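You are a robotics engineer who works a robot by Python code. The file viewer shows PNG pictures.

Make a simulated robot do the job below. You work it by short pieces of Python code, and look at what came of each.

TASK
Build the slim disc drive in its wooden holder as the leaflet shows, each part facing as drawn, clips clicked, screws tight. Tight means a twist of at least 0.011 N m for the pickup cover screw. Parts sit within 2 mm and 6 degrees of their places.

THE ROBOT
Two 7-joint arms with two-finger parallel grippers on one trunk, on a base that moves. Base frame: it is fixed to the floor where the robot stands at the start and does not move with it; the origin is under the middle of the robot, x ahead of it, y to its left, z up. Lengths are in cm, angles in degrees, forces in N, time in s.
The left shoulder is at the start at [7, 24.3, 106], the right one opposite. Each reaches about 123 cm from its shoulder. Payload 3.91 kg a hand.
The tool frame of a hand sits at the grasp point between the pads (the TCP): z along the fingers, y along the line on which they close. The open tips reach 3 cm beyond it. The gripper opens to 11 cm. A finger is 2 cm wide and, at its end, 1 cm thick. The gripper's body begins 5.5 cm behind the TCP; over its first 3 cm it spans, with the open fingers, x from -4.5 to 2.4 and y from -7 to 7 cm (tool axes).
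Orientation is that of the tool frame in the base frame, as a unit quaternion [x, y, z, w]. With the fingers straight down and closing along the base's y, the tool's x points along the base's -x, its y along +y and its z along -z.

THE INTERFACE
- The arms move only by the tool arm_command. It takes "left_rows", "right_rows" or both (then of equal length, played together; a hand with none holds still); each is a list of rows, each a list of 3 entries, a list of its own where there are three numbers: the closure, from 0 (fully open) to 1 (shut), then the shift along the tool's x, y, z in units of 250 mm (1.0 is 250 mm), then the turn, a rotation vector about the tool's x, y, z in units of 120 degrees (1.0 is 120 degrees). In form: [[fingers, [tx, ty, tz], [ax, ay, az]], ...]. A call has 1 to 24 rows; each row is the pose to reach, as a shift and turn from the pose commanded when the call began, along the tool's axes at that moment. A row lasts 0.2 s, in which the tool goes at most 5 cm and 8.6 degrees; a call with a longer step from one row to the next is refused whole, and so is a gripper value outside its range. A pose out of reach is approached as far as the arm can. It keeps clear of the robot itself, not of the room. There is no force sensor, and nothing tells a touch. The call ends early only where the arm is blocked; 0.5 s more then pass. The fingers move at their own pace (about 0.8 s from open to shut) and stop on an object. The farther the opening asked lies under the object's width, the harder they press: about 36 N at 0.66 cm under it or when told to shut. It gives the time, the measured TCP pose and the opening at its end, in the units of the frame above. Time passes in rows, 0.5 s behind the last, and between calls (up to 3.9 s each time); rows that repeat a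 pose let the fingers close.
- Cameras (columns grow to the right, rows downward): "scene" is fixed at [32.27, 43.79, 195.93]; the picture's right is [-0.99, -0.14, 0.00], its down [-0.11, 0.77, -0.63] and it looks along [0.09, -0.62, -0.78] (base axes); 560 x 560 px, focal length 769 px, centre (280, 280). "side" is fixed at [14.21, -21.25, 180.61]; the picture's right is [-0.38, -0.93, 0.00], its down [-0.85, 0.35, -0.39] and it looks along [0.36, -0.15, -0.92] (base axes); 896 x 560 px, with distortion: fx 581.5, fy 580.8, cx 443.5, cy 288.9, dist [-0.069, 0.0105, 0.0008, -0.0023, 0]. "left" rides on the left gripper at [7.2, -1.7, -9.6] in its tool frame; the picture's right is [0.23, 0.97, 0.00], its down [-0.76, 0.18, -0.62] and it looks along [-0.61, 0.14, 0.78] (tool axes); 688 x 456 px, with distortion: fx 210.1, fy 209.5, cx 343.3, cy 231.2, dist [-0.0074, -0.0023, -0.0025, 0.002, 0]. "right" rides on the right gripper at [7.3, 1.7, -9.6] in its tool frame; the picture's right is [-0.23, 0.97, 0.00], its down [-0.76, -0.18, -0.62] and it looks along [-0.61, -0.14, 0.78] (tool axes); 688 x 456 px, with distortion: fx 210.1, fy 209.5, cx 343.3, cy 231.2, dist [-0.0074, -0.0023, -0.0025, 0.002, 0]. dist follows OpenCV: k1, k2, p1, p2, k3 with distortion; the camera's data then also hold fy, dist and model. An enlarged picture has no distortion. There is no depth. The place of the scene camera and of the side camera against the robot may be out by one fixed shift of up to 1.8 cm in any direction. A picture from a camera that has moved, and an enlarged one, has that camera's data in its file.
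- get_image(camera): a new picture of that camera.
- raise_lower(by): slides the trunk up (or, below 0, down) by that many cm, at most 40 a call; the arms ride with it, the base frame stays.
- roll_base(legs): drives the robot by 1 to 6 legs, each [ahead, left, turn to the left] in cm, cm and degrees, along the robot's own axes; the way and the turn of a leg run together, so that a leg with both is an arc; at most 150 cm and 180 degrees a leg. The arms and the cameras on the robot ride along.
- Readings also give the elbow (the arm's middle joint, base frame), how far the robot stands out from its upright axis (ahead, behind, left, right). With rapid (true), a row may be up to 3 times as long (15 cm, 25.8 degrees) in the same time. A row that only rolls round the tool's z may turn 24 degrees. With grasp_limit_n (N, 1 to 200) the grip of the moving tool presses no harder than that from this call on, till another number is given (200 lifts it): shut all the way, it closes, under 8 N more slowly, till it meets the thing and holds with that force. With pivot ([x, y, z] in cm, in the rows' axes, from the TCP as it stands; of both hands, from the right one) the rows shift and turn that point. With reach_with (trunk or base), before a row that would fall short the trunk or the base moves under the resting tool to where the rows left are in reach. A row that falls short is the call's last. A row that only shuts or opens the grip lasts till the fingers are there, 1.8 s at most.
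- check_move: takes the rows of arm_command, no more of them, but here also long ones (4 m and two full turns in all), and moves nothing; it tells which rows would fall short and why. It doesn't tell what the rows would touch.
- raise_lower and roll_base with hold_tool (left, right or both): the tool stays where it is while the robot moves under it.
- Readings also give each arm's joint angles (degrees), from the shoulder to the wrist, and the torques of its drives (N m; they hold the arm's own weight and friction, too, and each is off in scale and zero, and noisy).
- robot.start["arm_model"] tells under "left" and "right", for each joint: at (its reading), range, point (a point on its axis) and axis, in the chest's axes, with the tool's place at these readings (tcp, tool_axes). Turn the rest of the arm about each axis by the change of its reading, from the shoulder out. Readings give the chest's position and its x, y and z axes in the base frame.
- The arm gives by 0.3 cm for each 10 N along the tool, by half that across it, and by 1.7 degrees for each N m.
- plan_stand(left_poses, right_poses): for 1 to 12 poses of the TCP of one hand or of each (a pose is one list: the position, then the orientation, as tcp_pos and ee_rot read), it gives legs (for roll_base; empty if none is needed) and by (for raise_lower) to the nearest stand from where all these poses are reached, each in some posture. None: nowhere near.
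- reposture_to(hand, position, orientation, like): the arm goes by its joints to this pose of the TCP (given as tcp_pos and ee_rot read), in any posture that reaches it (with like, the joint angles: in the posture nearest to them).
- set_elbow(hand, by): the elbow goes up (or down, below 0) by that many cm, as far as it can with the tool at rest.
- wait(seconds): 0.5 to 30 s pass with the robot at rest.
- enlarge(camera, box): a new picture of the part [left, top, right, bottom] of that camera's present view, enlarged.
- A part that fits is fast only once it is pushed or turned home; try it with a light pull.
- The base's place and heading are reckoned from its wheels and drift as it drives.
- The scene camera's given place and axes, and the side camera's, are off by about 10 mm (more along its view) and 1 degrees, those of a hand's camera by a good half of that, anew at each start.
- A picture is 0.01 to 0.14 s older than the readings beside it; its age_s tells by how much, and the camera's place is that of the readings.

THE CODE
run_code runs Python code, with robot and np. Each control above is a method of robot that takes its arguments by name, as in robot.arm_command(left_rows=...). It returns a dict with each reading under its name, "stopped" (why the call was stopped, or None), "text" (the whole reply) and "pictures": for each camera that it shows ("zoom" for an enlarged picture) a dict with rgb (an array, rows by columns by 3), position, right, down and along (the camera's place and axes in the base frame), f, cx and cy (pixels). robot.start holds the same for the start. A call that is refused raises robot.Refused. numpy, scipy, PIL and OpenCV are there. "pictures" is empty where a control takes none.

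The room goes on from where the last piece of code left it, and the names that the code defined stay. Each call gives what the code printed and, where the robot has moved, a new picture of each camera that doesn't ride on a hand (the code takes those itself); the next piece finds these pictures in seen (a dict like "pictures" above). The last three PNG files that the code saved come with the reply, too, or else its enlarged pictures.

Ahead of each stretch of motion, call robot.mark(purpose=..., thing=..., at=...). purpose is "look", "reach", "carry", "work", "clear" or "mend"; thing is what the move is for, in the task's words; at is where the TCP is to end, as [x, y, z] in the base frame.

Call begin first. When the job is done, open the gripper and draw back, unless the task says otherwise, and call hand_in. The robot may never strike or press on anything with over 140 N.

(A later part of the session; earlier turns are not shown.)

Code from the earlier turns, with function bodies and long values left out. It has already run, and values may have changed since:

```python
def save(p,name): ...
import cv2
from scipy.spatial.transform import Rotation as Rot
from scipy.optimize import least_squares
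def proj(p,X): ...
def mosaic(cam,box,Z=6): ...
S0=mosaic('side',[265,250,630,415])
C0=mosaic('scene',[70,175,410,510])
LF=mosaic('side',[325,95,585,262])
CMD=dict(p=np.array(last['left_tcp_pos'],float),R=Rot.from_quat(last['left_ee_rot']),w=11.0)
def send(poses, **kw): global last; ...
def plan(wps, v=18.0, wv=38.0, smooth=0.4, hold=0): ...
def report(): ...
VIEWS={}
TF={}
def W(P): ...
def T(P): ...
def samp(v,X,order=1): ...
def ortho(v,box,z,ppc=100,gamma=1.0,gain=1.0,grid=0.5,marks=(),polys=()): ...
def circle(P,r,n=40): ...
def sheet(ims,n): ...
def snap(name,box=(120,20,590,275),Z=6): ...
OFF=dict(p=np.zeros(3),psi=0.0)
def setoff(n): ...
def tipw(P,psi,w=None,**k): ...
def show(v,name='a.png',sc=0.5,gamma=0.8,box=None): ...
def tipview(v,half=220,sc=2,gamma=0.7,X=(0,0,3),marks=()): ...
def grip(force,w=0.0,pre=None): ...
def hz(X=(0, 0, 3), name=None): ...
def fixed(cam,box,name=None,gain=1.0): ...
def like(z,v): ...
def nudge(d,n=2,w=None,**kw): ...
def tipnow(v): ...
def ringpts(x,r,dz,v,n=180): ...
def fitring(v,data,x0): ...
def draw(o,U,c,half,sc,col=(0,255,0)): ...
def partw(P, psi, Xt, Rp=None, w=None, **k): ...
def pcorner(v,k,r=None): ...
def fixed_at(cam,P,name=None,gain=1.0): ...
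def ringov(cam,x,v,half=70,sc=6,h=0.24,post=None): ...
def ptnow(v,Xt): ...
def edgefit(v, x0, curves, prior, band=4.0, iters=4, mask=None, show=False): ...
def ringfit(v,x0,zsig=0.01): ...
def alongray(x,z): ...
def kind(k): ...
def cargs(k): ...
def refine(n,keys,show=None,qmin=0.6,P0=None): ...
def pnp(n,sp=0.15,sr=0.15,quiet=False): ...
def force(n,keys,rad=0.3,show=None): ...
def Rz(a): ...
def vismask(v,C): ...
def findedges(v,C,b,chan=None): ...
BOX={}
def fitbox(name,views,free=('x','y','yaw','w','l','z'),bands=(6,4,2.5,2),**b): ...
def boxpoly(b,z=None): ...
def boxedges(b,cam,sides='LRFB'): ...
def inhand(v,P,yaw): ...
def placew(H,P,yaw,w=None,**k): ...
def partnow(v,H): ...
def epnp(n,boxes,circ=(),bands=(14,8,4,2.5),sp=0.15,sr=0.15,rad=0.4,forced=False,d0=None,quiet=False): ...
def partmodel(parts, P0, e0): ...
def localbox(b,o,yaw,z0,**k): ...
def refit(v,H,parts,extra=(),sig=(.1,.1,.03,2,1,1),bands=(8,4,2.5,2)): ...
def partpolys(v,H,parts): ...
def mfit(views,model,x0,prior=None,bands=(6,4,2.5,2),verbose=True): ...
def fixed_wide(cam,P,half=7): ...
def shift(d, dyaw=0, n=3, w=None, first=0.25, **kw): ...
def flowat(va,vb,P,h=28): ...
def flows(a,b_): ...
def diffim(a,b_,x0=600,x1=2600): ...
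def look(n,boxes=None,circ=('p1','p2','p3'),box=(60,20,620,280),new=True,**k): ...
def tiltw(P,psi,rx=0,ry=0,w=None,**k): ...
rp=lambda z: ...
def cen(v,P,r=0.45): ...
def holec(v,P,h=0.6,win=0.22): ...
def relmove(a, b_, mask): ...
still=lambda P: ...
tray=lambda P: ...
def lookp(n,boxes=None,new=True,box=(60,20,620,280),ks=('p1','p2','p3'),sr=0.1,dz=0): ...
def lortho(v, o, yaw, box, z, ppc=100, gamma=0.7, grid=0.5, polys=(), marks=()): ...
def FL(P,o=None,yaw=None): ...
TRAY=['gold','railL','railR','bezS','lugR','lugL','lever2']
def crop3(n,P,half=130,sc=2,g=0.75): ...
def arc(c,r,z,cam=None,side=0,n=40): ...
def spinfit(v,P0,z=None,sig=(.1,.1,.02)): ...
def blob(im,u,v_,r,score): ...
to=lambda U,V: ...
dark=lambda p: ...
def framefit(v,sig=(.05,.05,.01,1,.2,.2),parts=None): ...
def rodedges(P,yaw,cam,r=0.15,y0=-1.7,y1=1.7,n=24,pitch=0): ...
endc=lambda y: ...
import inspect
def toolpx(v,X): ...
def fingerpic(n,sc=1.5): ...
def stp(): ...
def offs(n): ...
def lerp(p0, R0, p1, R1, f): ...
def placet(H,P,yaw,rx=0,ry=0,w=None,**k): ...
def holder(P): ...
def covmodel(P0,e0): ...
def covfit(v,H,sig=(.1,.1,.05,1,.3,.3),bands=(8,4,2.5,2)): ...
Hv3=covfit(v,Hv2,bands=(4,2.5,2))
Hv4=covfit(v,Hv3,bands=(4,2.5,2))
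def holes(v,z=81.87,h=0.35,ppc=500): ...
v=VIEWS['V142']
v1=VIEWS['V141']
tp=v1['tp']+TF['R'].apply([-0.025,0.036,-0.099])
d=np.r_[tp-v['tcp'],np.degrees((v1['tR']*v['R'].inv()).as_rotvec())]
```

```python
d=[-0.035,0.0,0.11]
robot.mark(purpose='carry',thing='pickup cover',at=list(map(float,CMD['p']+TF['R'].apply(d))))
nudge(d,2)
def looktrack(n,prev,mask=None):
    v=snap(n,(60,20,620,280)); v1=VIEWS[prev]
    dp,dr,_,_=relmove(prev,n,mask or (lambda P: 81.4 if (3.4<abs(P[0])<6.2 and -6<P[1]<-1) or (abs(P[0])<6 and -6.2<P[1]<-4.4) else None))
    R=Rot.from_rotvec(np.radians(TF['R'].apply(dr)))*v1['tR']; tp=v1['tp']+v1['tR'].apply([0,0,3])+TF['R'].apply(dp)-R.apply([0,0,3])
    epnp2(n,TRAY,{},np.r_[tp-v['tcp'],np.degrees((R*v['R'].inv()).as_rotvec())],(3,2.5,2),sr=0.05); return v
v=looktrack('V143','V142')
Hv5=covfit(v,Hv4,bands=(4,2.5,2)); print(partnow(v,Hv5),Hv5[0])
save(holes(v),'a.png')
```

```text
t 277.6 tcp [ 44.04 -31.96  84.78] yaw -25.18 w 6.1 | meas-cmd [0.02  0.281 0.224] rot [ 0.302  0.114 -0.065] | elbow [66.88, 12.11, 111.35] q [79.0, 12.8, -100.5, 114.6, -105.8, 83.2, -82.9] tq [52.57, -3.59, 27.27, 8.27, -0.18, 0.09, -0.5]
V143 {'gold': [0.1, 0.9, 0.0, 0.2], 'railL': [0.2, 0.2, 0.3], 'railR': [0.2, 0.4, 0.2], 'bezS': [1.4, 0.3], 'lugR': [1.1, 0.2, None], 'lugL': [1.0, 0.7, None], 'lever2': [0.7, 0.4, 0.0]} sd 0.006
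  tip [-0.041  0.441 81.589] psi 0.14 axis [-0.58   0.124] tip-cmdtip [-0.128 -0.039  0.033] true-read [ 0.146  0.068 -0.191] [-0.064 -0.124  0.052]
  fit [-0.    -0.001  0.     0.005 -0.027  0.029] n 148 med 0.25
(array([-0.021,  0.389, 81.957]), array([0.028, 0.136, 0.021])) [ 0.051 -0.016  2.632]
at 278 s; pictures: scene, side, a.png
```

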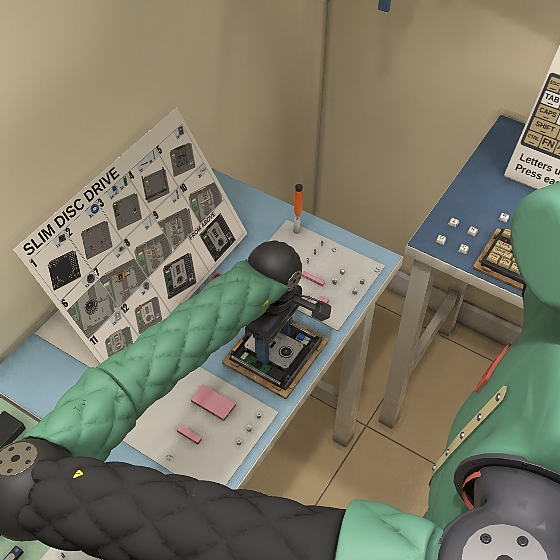

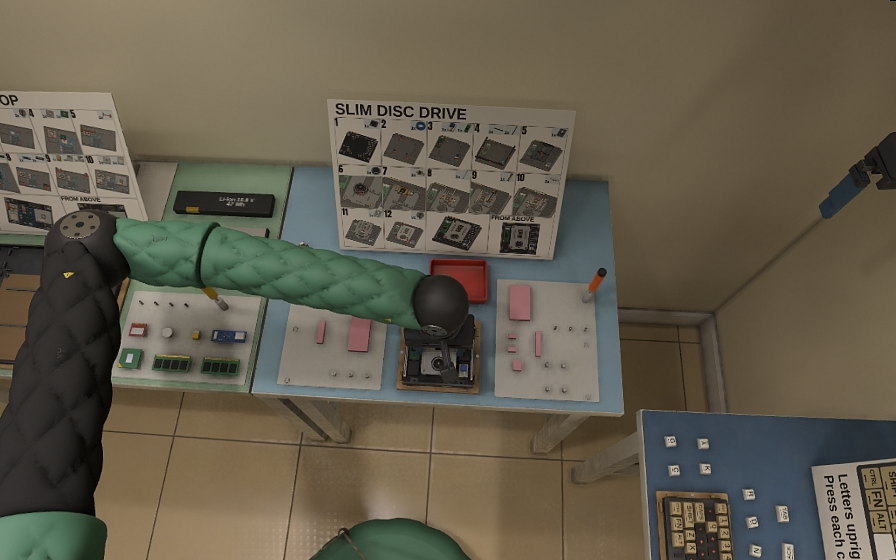

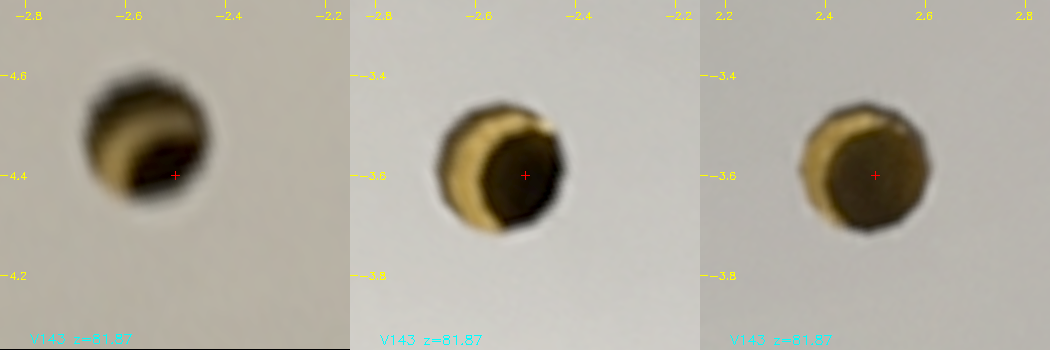

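```python
S=[np.array([21.18,6.2,81.3]),np.array([23.98,6.2,81.3]),np.array([26.78,6.2,81.3])]
cand=[]
for n,v in VIEWS.items():
    if 'tR' not in v: continue
    for i,P in enumerate(S):
        try:
            if vismask(v,W([P]))[0]:
                c=T(v['position']); d=c-P; cand.append((round(float(np.linalg.norm(d)),1),round(float(np.degrees(np.arctan2(np.hypot(*d[:2]),d[2]))),0),n,i))
        except Exception as e: pass
cand.sort(); print(cand[:70])
```

```text
[(12.7, 2.0, 'V125', 0), (13.2, 24.0, 'V139', 0), (13.3, 1.0, 'V124', 0), (13.8, 22.0, 'V138', 0), (14.0, 6.0, 'V115', 1), (14.2, 11.0, 'V115', 2), (14.4, 14.0, 'V115', 0), (14.4, 33.0, 'V139', 1), (14.7, 6.0, 'V114', 1), (14.8, 11.0, 'V114', 2), (15.0, 13.0, 'V114', 0), (15.0, 31.0, 'V138', 1), (16.1, 41.0, 'V139', 2), (16.6, 39.0, 'V138', 2), (18.2, 46.0, 'V133', 0), (18.6, 45.0, 'V132', 0), (19.3, 49.0, 'V133', 1), (19.7, 48.0, 'V132', 1), (20.4, 51.0, 'V68', 1), (20.5, 51.0, 'V68s', 1), (20.5, 52.0, 'V99', 0), (20.7, 52.0, 'V133', 2), (20.9, 51.0, 'V98', 0), (21.2, 51.0, 'V132', 2), (21.4, 54.0, 'V99', 1), (21.7, 53.0, 'V98', 1), (22.6, 56.0, 'V99', 2), (22.8, 56.0, 'V72', 0), (22.8, 56.0, 'V82', 0), (22.9, 55.0, 'V98', 2), (22.9, 56.0, 'V78', 0), (22.9, 56.0, 'V83', 0), (22.9, 56.0, 'V83s', 0), (22.9, 56.0, 'V84', 0), (22.9, 56.0, 'V85', 0), (23.0, 56.0, 'V71', 0), (23.2, 55.0, 'V70', 0), (23.2, 55.0, 'V70s', 0), (24.5, 59.0, 'V72', 1), (24.5, 59.0, 'V82', 1), (24.6, 59.0, 'V78', 1), (24.6, 59.0, 'V83', 1), (24.7, 59.0, 'V71', 1), (24.7, 59.0, 'V83s', 1), (24.7, 59.0, 'V84', 1), (24.7, 59.0, 'V85', 1), (24.9, 58.0, 'V70', 1), (25.0, 58.0, 'V70s', 1), (25.1, 59.0, 'V113', 0), (25.2, 58.0, 'V112', 0), (25.9, 59.0, 'V63s', 0), (26.4, 61.0, 'V72', 2), (26.5, 61.0, 'V82', 2), (26.6, 61.0, 'V71', 2), (26.6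, 61.0, 'V78', 2), (26.6, 61.0, 'V83', 2), (26.6, 61.0, 'V83s', 2), (26.6, 61.0, 'V84', 2), (26.6, 61.0, 'V85', 2), (26.8, 60.0, 'V134', 0), (26.8, 61.0, 'V135', 0), (26.8, 61.0, 'V136', 0), (26.8, 61.0, 'V70', 2), (26.9, 61.0, 'V137', 0), (26.9, 61.0, 'V70s', 2), (27.1, 68.0, 'V73', 0), (27.1, 69.0, 'V74', 0), (27.1, 69.0, 'V75', 0), (27.1, 69.0, 'V77', 0), (27.2, 69.0, 'V79', 0)]
at 278 s; pictures: none, as the robot has not moved
```

```python
def vplane(v,P,hw=0.6,z0=80.1,z1=81.7,ppc=300,gamma=0.9,grid=0.2,marks=()):
    # picture on the upright plane through P that faces the camera
    c=T(v['position']); d=np.array(P[:2])-c[:2]; d/=np.linalg.norm(d); u=np.array([d[1],-d[0]])
    ss=np.arange(-hw,hw,1/ppc); zs=np.arange(z1,z0,-1/ppc); Sg,Z=np.meshgrid(ss,zs)
    G=np.stack([P[0]+Sg*u[0],P[1]+Sg*u[1],Z],-1); o=samp(v,W(G.reshape(-1,3)).reshape(G.shape))
    o=np.clip(255*(o/255.)**gamma,0,255).astype(np.uint8).copy()
    for z in np.arange(np.ceil(z0/grid)*grid,z1,grid):
        r=int(round((z1-z)*ppc)); cv2.line(o,(0,r),(8,r),(255,0,0),1); cv2.putText(o,'%.1f'%z,(10,r+4),0,0.35,(255,0,0),1)
    for s in np.arange(-np.floor(hw/grid)*grid,hw,grid):
        q=int(round((s+hw)*ppc)); cv2.line(o,(q,0),(q,8),(255,0,0),1)
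    cv2.putText(o,v.get('name','')+' %.0f'%np.degrees(np.arctan2(np.linalg.norm(np.array(P[:2])-c[:2]),c[2]-P[2])),(45,o.shape[0]-6),0,0.45,(0,0,255),1)
    return o
ims=[vplane(VIEWS[n],S[i]) for n,i in(('V139',2),('V133',0),('V133',2),('V68s',1),('V99',0),('V83s',0),('V73s',0),('V93s',0))]
save(sheet(ims,4),'a.png')
ims=[ortho(VIEWS[n],(S[i][0]-.5,5.7,S[i][0]+.5,6.7),81.35,ppc=350,grid=0.2,marks=[S[i][:2]]) for n,i in(('V125',0),('V124',0),('V115',1),('V114',1),('V139',0),('V139',1),('V115',2),('V139',2))]
save(sheet(ims,4),'b.png')
```

```text
at 278 s; pictures: a.png, b.png
```

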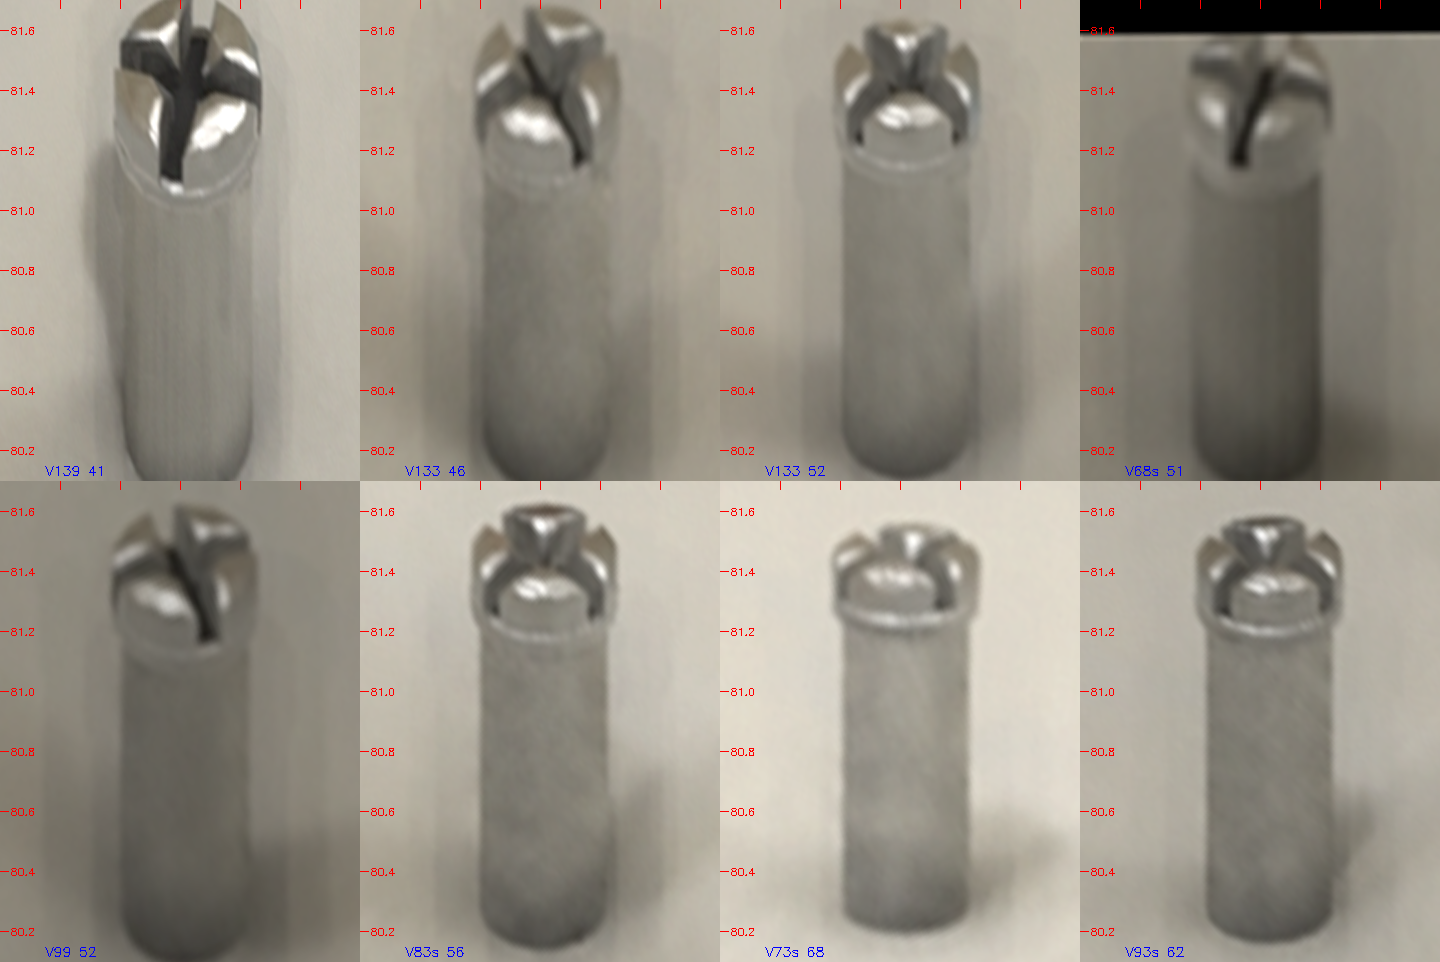

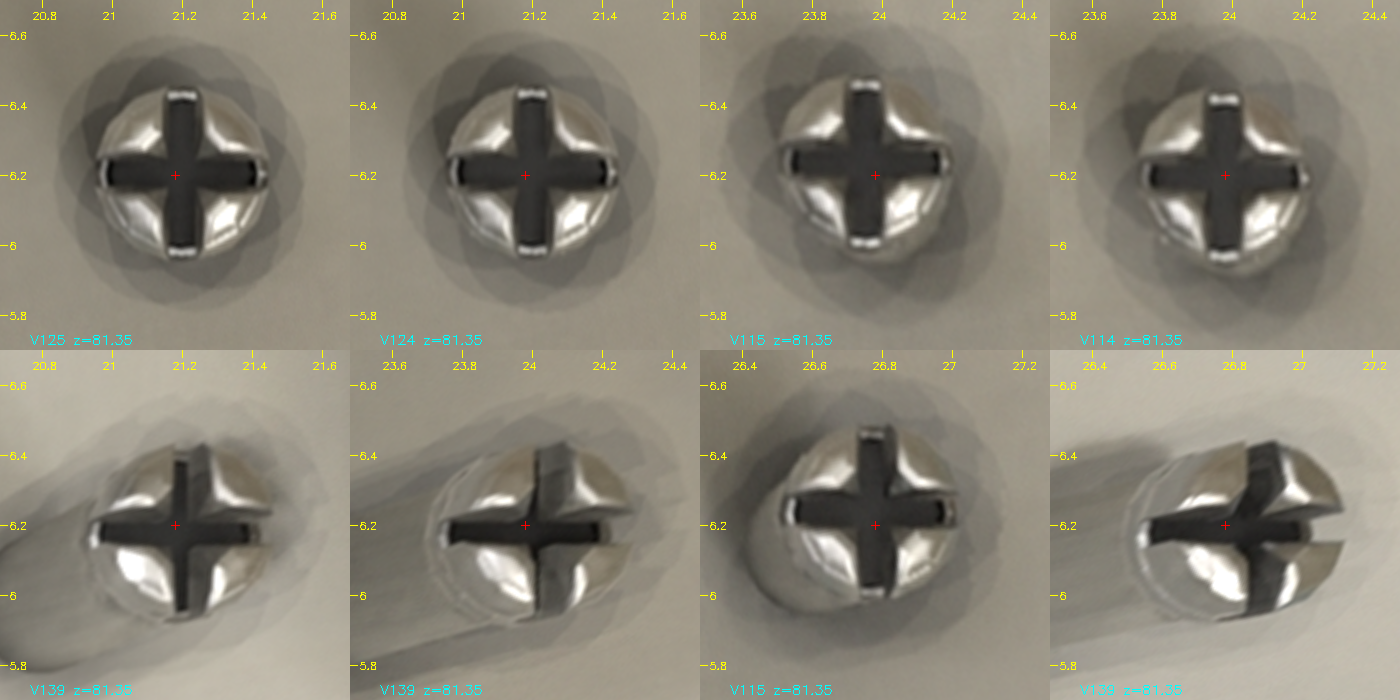

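```python
D0=np.array([27.2,12.4,86.0])
cand=[]
for n,v in VIEWS.items():
    if 'tR' not in v: continue
    zs=[z for z in(80.5,82,84,86,88,90,92) if vismask(v,W([[27.2,12.4,z]]))[0]]
    if zs: cand.append((n,T(v['position']).round(0).tolist(),zs))
print(cand)
full=mosaic('left',[0,0,688,456],3) if False else None
a=fixed_wide('side',[27,12.2,87]); b=fixed_wide('scene',[27,12.2,87])
save(a,'a.png'); save(b,'b.png')
```

```text
[('V73', [8.0, -15.0, 91.0], [80.5]), ('V74', [8.0, -15.0, 91.0], [80.5]), ('V75', [8.0, -15.0, 91.0], [80.5]), ('V76', [8.0, -15.0, 92.0], [80.5, 82]), ('V77', [8.0, -15.0, 91.0], [80.5]), ('V79', [8.0, -16.0, 91.0], [80.5]), ('V80', [8.0, -15.0, 91.0], [80.5]), ('V81', [8.0, -15.0, 91.0], [80.5]), ('V73s', [8.0, -15.0, 91.0], [80.5]), ('V76s', [8.0, -15.0, 92.0], [80.5, 82]), ('V114', [24.0, 5.0, 96.0], [80.5]), ('V138', [17.0, 4.0, 94.0], [80.5, 82, 84, 86]), ('V139', [16.0, 4.0, 93.0], [80.5, 82, 84, 86])]
at 278 s; pictures: a.png, b.png
```

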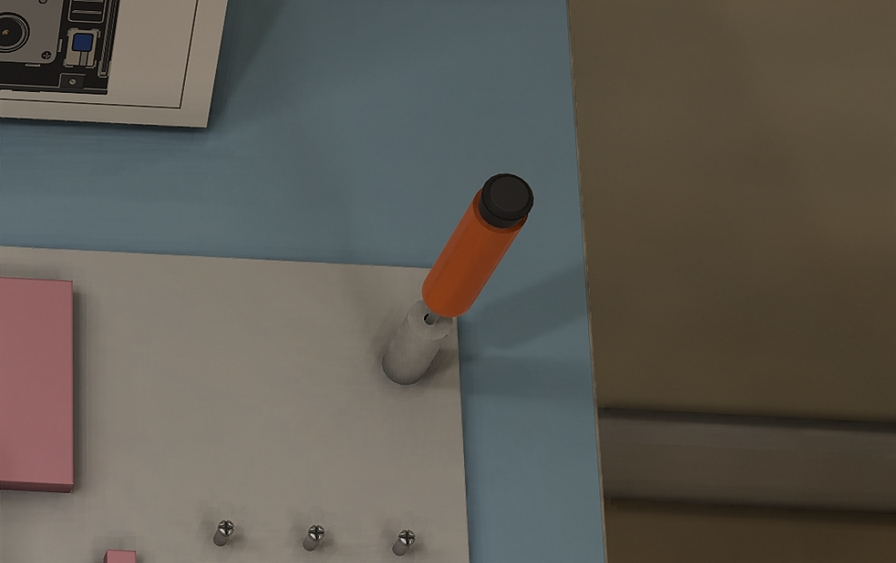

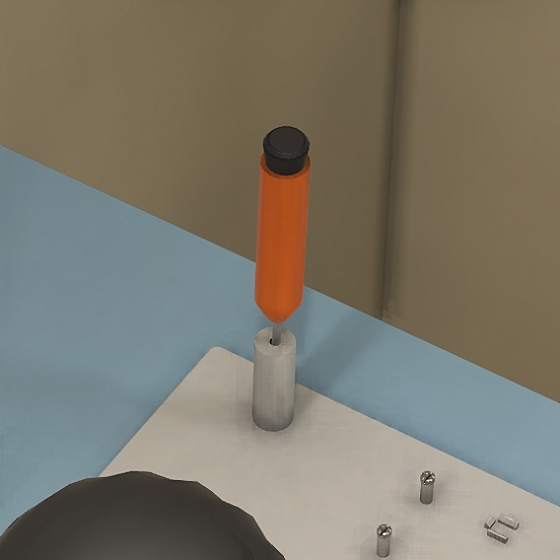

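```python
A,B=a,b
S=[np.array([21.19,6.2,81.4]),np.array([23.99,6.2,81.4]),np.array([26.79,6.2,81.4])]
ea=np.mean([np.array(u)-proj(A,W(P+[0,0,.05])) for u,P in zip([(226,527),(316,533),(406,538)],S)],0)
eb=np.mean([np.array(u)-proj(B,W(P+[0,0,.05])) for u,P in zip([(385,531),(428,478)],S[1:])],0); print(ea,eb)
def tri2(ua,ub):
    s=least_squares(lambda P:np.r_[proj(A,W(P))+ea-ua,proj(B,W(P))+eb-ub],[27,12,85]); return s.x,np.abs(s.fun).max().round(1)
print('base',tri2((404,362),(273,414))); print('tube top',tri2((429,319),(275,342))); print('cap',tri2((508,196),(286,141))); print('handle top',tri2((501,208),(285,166)))
ims=[vplane(VIEWS[n],[27.1,12.2,84],hw=1.6,z0=79.5,z1=88,ppc=110,grid=0.5) for n in('V138','V139')]
ims+=[vplane(B,[27.1,12.2,84],hw=2.5,z0=79.5,z1=94.5,ppc=62.3,grid=1)[:935],vplane(A,[27.1,12.2,84],hw=2.5,z0=79.5,z1=94.5,ppc=62.3,grid=1)[:935]]
h=min(i.shape[0] for i in ims); save(np.hstack([i[:h] for i in ims]),'a.png')
u=LF['rgb'][705:760,545:605]; save(cv2.resize(u,None,fx=10,fy=10,interpolation=cv2.INTER_CUBIC),'b.png')
```

```text
[-0.529  1.588] [0.648 1.372]
base (array([27.189, 12.539, 80.47 ]), np.float64(0.5))
tube top (array([27.177, 12.514, 84.026]), np.float64(0.3))
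cap (array([27.332, 12.384, 93.226]), np.float64(1.4))
handle top (array([27.436, 12.52 , 92.02 ]), np.float64(0.6))
at 278 s; pictures: a.png, b.png
```

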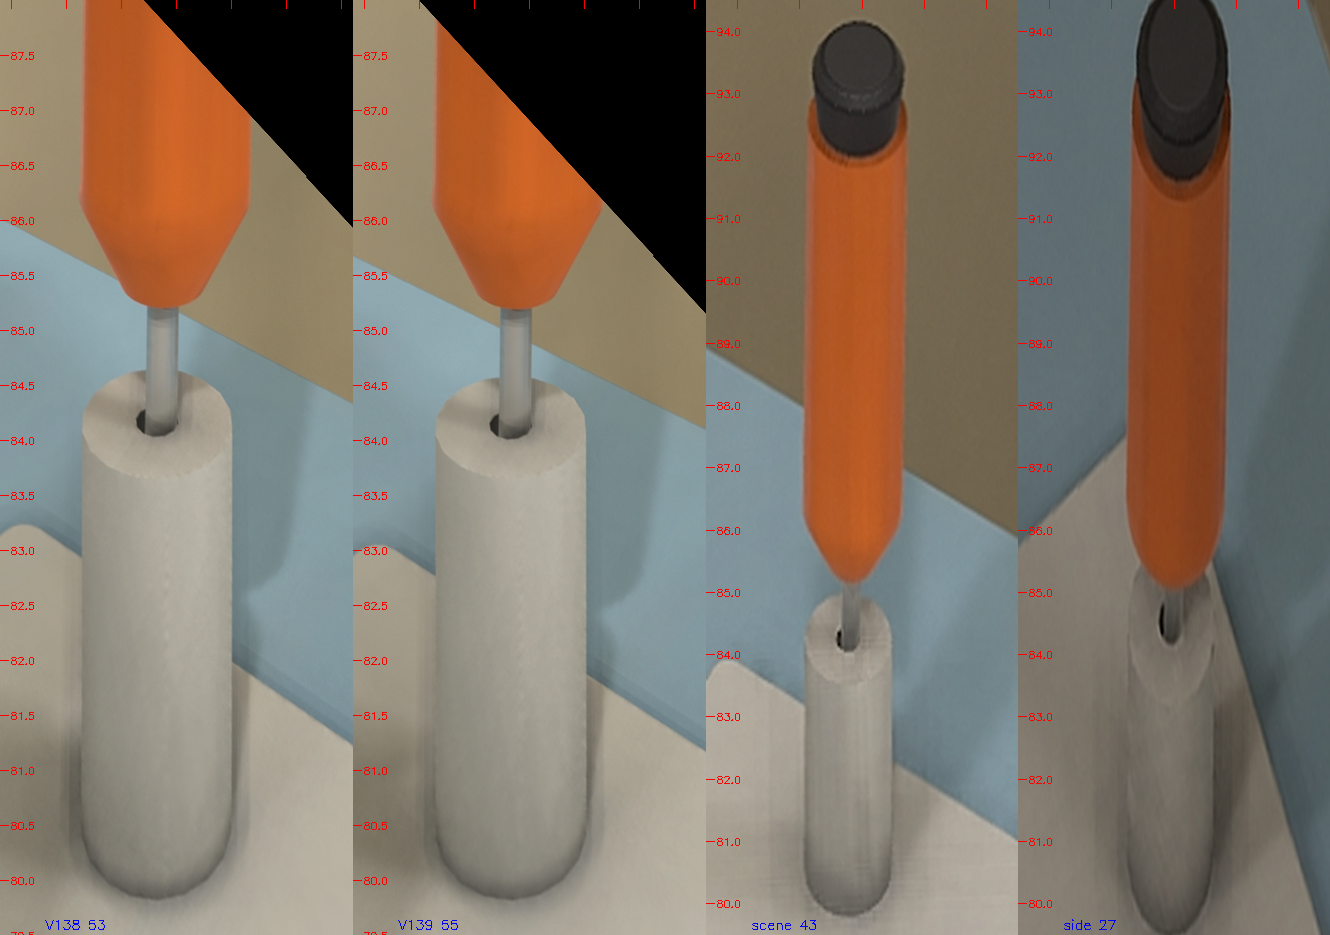

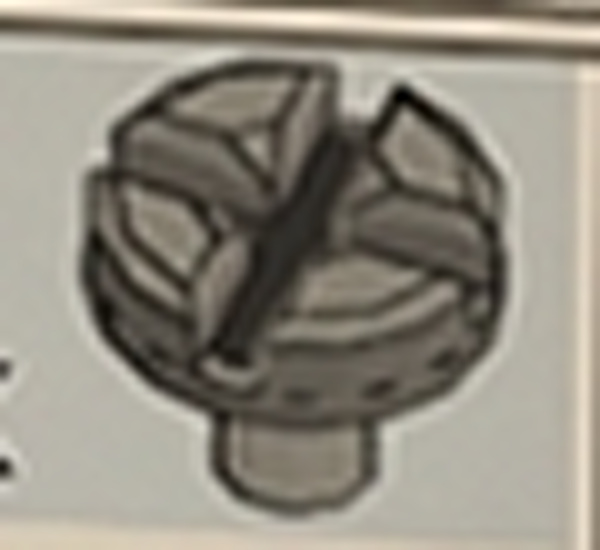

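```python
v=VIEWS['V143']
def drawbox(F,e,x0,x1,y0,y1,z0,z1,col=(0,255,0)):
    im=F['rgb'].copy(); im=np.clip(255*(im/255.)**0.6,0,255).astype(np.uint8)
    for z in(z0,z1):
        C=v['tp']+v['tR'].apply([[x0,y0,z],[x1,y0,z],[x1,y1,z],[x0,y1,z]]); U=proj(F,C)+e
        cv2.polylines(im,[U.astype(np.int32)],True,col,1,cv2.LINE_AA)
    return im
def fixed_box(cam,P,hw):
    ref=S0 if cam=='side' else C0
    d=W(P)-ref['position']; x_=np.array([d@ref['right'],d@ref['down']])/(d@ref['along'])
    if cam=='side':
        K=np.array([[581.5,0,443.5],[0,580.8,288.9],[0,0,1]]);D=np.array([-0.069,0.0105,0.0008,-0.0023,0])
        u,w=cv2.projectPoints(np.array([[x_[0],x_[1],1.0]]),np.zeros(3),np.zeros(3),K,D)[0][0,0]; hh=hw/1.6
    else: u,w=x_*769+280; hh=hw
    return fixed(cam,[int(u-hw),int(w-hh),int(u+hw),int(w+hh)])
F1=fixed_box('scene',[0,0,93],80); F2=fixed_box('side',[0,0,93],120)
save(drawbox(F1,0,-4.5,2.4,-7,7,-5.5,-8.5),'a.png'); save(drawbox(F2,0,-4.5,2.4,-7,7,-5.5,-8.5),'b.png')
r_=robot.enlarge(camera='side',box=[747,110,896,230])['pictures']['zoom']; save(np.clip(255*(r_['rgb']/255.)**0.6,0,255).astype(np.uint8),'c.png')
```

```text
at 278 s; pictures: a.png, b.png, c.png
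```

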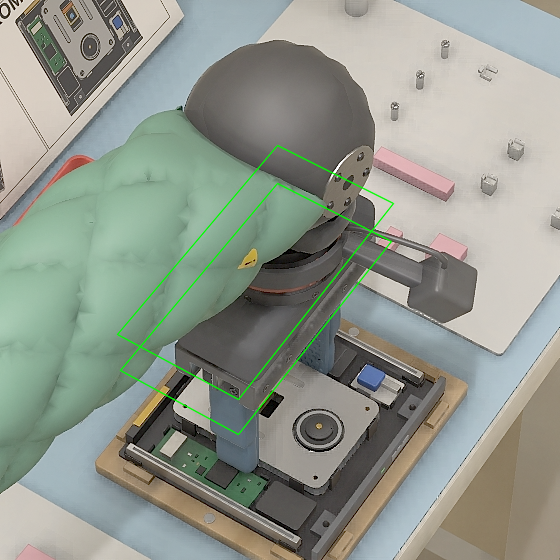

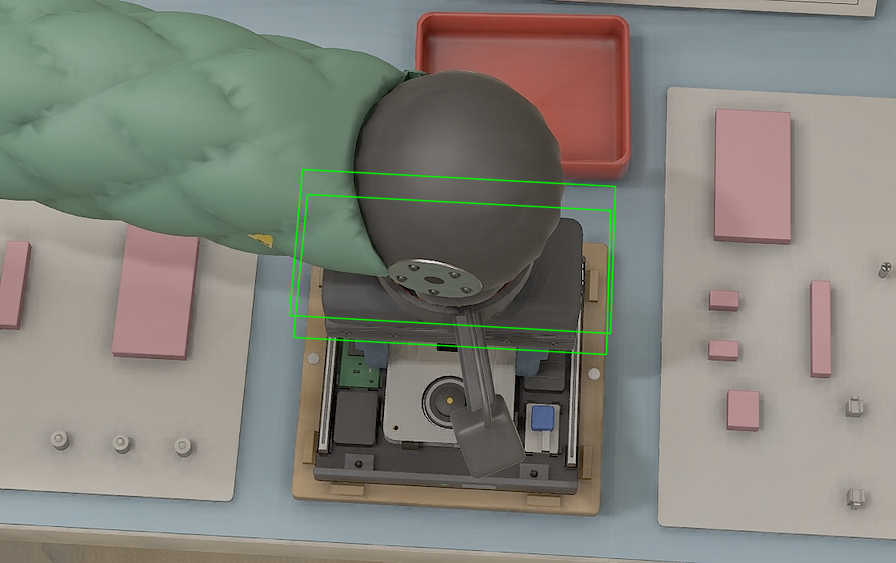

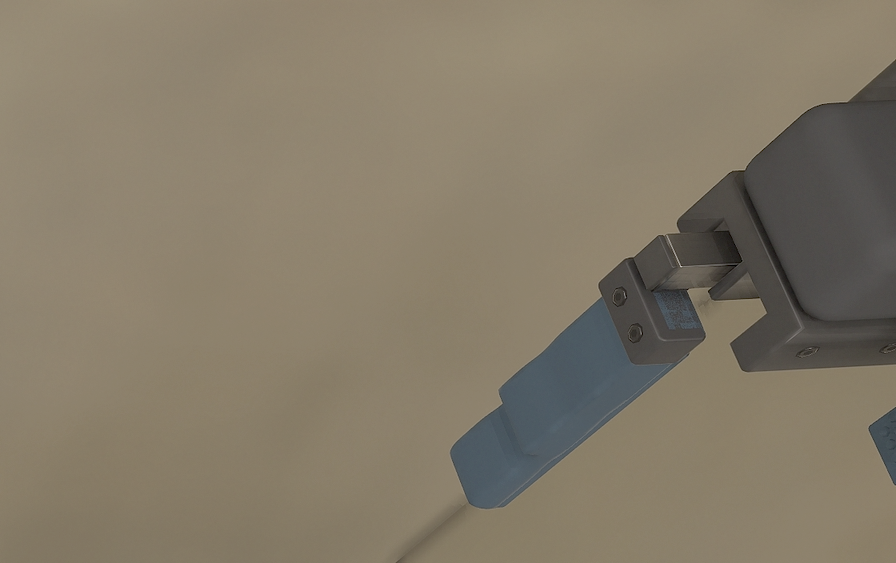

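```python
p0,R0=CMD['p'].copy(),CMD['R']
robot.mark(purpose='clear',thing='pickup cover',at=list(map(float,p0+[0,0,1.6])))
send([(p0,R0,6.6),(p0,R0,6.6),(p0+[0,0,0.1],R0,6.6)],grasp_limit_n=12)
OFF['p']=np.array([-0.14,-0.08,0.06])
hov=tipw([21.19,6.2,81.85],0,1.1,v=6)
up=dict(p=p0+[0,0,1.8],R=R0,w=6.6,v=8)
rows=plan([up,tipw([19.8,5.4,83.6],0,1.2),tipw([21.1,6.1,82.6],0,1.1,v=10),hov],18,38,0.4,1)
send(rows[:2])
robot.mark(purpose='reach',thing='pickup cover screw',at=list(map(float,hov['p'])))
send(rows[2:]); report()
v=snap('V144',(60,20,620,280)); epnp('V144',['matR'],[],sr=0.05)
show(v,'a.png',sc=0.45)
save(np.hstack([ortho(v,(20,5,28,7.6),81.4,ppc=150,gamma=0.9,marks=[s[:2] for s in S])]),'b.png')
save(fixed_wide('side',[0,1,81.5]),'c.png')
```

```text
t 282.4 tcp [ 40.27 -53.94  84.94] yaw -24.96 w 3.15 | meas-cmd [ 0.056 -0.025  0.15 ] rot [-0.087  0.137  0.216] | elbow [59.72, -7.14, 110.68] q [78.1, -9.2, -97.9, 88.3, -102.0, 83.2, -87.6] tq [54.18, -5.65, 29.64, 9.2, -0.39, 0.27, -0.26]
V144 {'matR': [0.0, 0.0]} sd 0.155
  tip [21.189  6.324 81.911] psi 0.30 axis [ 0.135 -0.085] tip-cmdtip [-0.141  0.044  0.121] true-read [-0.146 -0.013 -0.029] [ 0.001 -0.002 -0.015]
at 283 s; pictures: scene, side, a.png, b.png, c.png
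```

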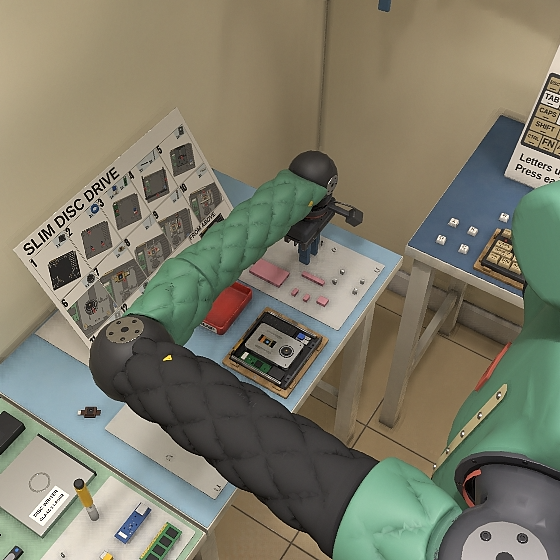

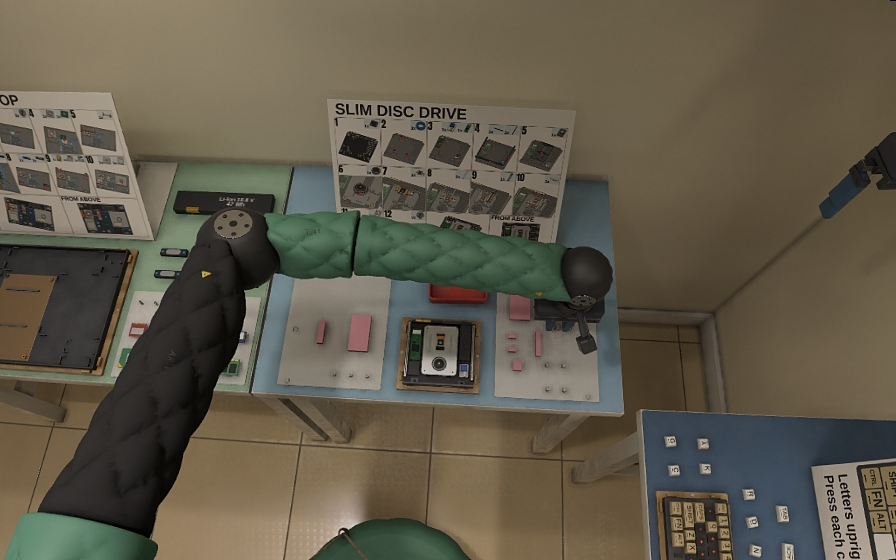

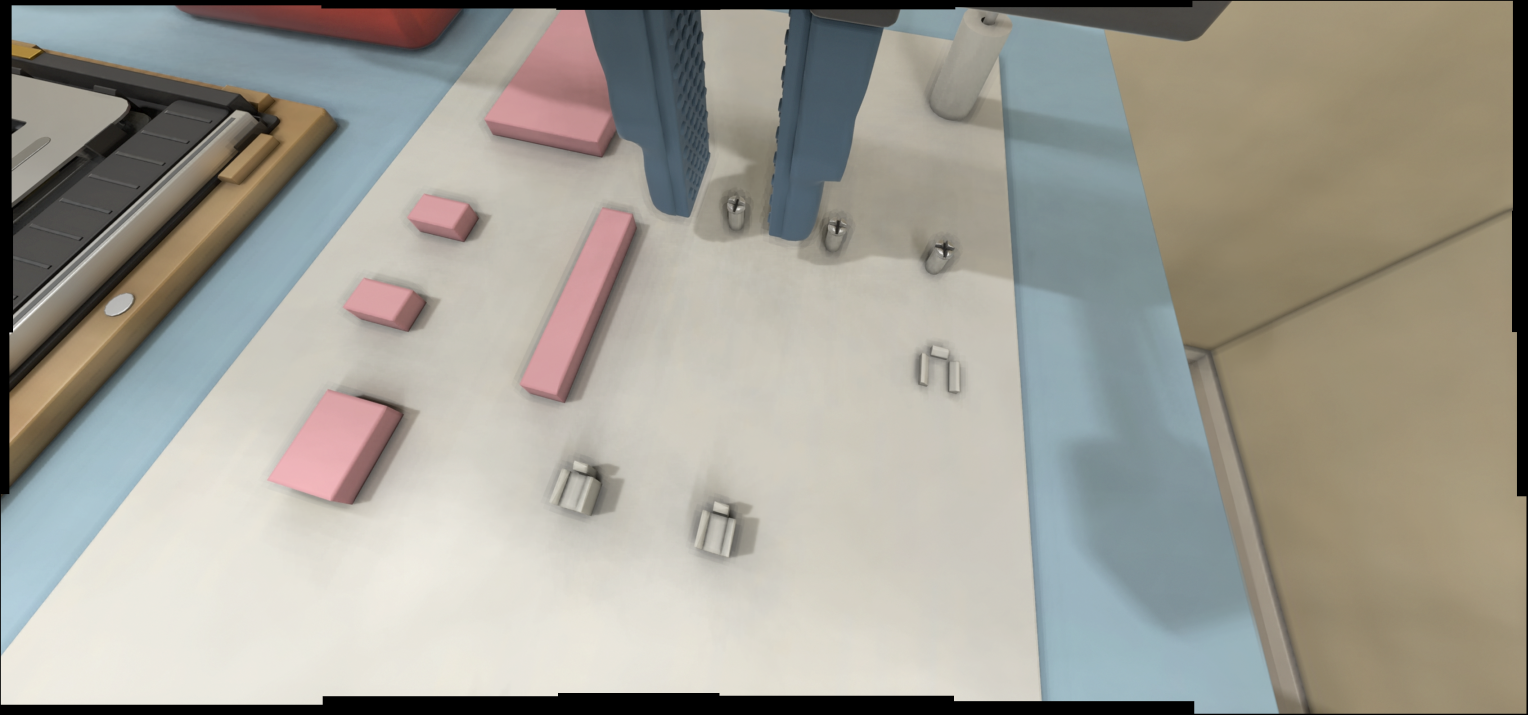

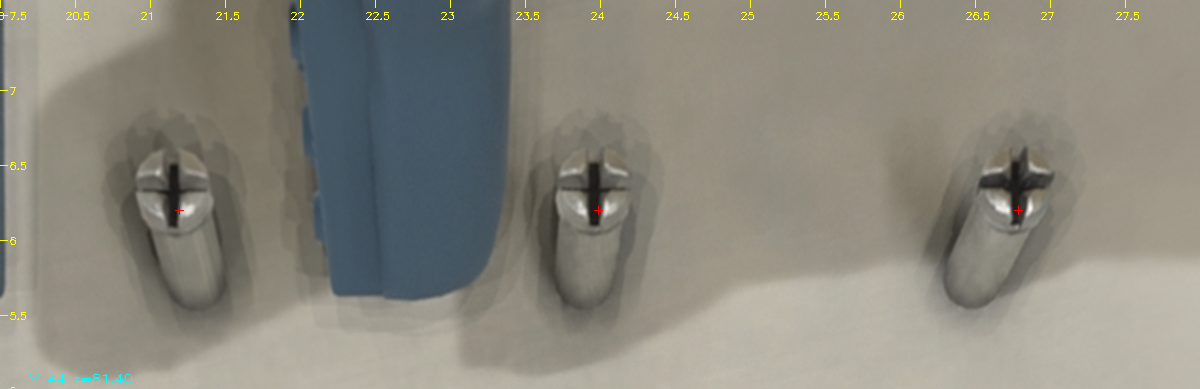

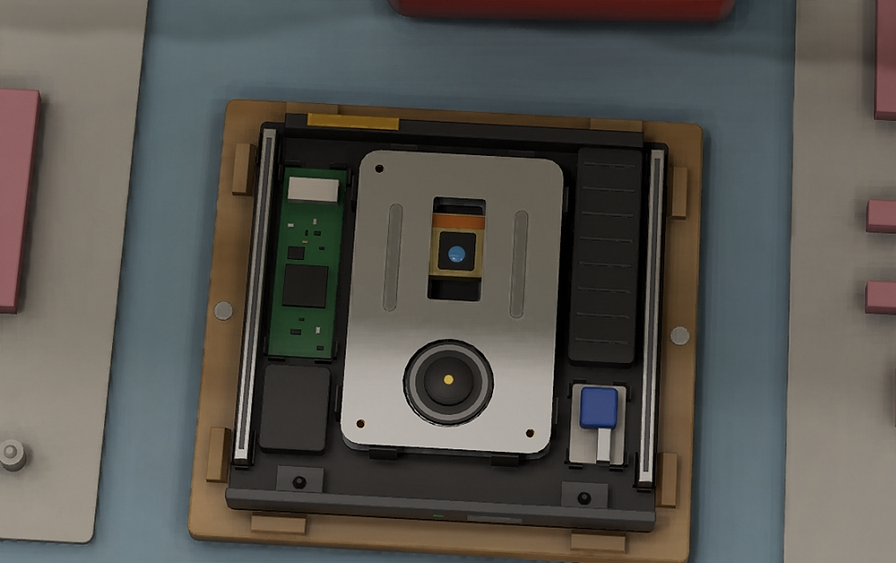

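```python
vs=['V124','V125','V132','V133','V138']
def topbox(**k): return dict(dict(yaw=0,z=81.07,t=0.8,m=0.12,n=12),**k)
fitbox('bS',vs,**topbox(c=[17.98,3.0],w=0.9,l=4.8),free=('x','y','w','l'),bands=(10,6,3,2))
fitbox('bC2',['V132','V133','V138'],**topbox(c=[13.18,4.2],w=1.4,l=0.8),free=('x','y','w','l'),bands=(10,6,3,2))
fitbox('bP',['V132','V133','V138','V124'],**topbox(c=[14.19,-1.5],w=1.7,l=2.1),free=('x','y','w','l'),bands=(14,8,4,2))
v=VIEWS['V144']
d0=np.r_[v['tp']+TF['R'].apply([0.02,-0.14,0])-v['tcp'],0,0,0]
epnp('V144',['matR','bS','bC2','bP'],[],sr=0.05,d0=d0,bands=(6,4,2.5,2))
P_=[boxpoly(BOX[k]) for k in('bS','bC2','bP')]
save(np.hstack([ortho(VIEWS[n],(12,-3.2,19.5,6),81.07,ppc=80,polys=P_) for n in('V132','V144')]),'a.png')
save(np.hstack([ortho(v,(20.4,5.2,22,7.0),81.33,ppc=400,gamma=0.9,grid=0.2,polys=[circle([21.19,6.2,81.28],0.24),circle([21.19,6.2,81.45],0.24),circle([21.19,6.2,80.27],0.21)])]),'b.png')
```

```text
bS  fit [17.995  2.992  0.906  4.804] n 200 med 0.32
bC2  fit [13.188  4.202  1.401  0.804] n 125 med 0.23
bP  fit [14.19  -1.486  1.502  1.952] n 129 med 0.28
V144 {'matR': [0.4, 0.0], 'bS': [0.4, 0.0, 0.3, 0.3], 'bC2': [0.5, 0.2, 0.2, 0.4], 'bP': [0.5, 0.2, 0.2, 0.3]} sd 0.006
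  tip [21.236  6.198 81.875] psi 0.31 axis [-0.22  -0.087] tip-cmdtip [-0.094 -0.082  0.085] true-read [-0.081 -0.138 -0.065] [ 0.323 -0.152 -0.011]
at 283 s; pictures: a.png, b.png
```

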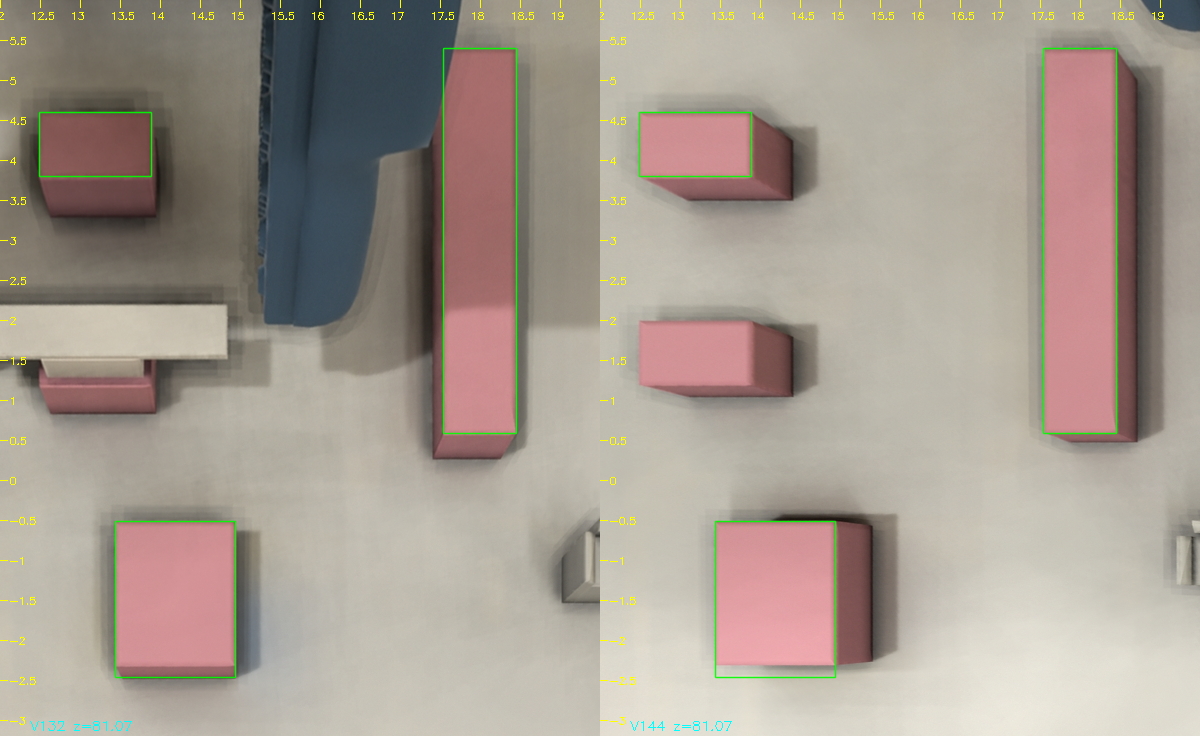

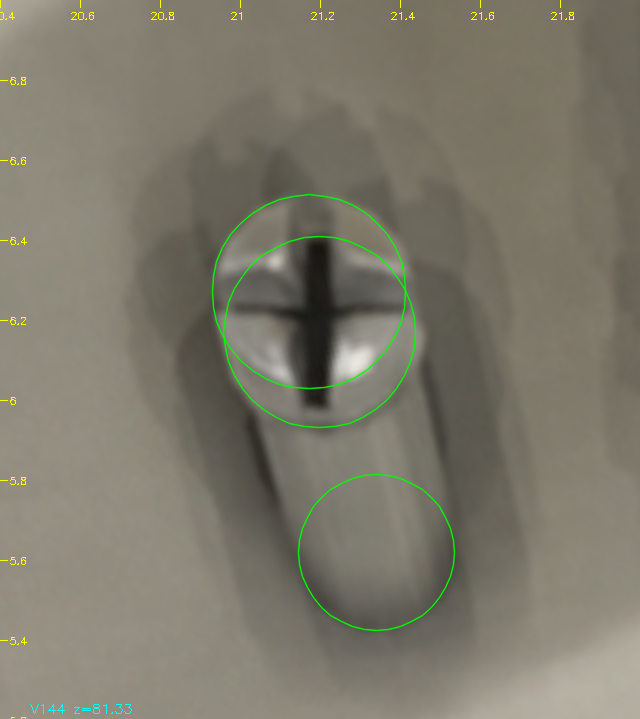

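```python
BOX['bP'].update(c=[14.19,-1.4],w=1.5,l=1.8)
d=np.array([-0.02,0.0,-0.565]); p0=CMD['p'].copy(); R0=CMD['R']; R1=Rz(-0.15)*R0
robot.mark(purpose='reach',thing='pickup cover screw',at=list(map(float,p0+TF['R'].apply(d))))
rows=[(p0+TF['R'].apply([d[0],d[1],d[2]*f]),R1,w) for f,w in((0.45,1.1),(0.85,1.1),(1,1.1),(1,0.7),(1,0.22),(1,0.22),(1,0.22))]
send(rows,grasp_limit_n=14); report()
def lookmat(n,prev=None):
    v=snap(n,(60,20,620,280)); epnp(n,['matR','bS','bC2','bP'],[],sr=0.05,bands=(12,8,4,2.5,2)); return v
v=lookmat('V145')
def scr(P,zb): return [circle([P[0],P[1],zb],0.24),circle([P[0],P[1],zb+0.17],0.24)]
save(np.hstack([ortho(VIEWS[n],(20.4,5.2,22,7.0),81.33,ppc=400,gamma=0.7,grid=0.2,polys=scr([21.195,6.195],81.275)) for n in('V144','V145')]),'a.png')
```

```text
t 286.2 tcp [ 40.34 -53.83  84.3 ] yaw -25.54 w 0.45 | meas-cmd [0.118 0.067 0.075] rot [ 0.05   0.224 -0.219] | elbow [59.2, -7.48, 110.38] q [77.9, -9.3, -98.3, 87.9, -102.1, 83.1, -88.2] tq [55.49, -6.3, 29.25, 9.42, -0.31, 0.23, -0.43]
V145 {'matR': [0.7, 0.0], 'bS': [0.5, 0.0, 0.7, 0.2], 'bC2': [0.2, 0.2, 0.0, 0.2], 'bP': [0.5, 0.2, 0.5, 0.1]} sd 0.005
  tip [21.17   6.28  81.303] psi -0.25 axis [-0.087 -0.178] tip-cmdtip [-0.14   0.     0.078] true-read [-0.024 -0.068  0.003] [ 0.104 -0.1    0.018]
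at 286 s; pictures: scene, side, a.png
```

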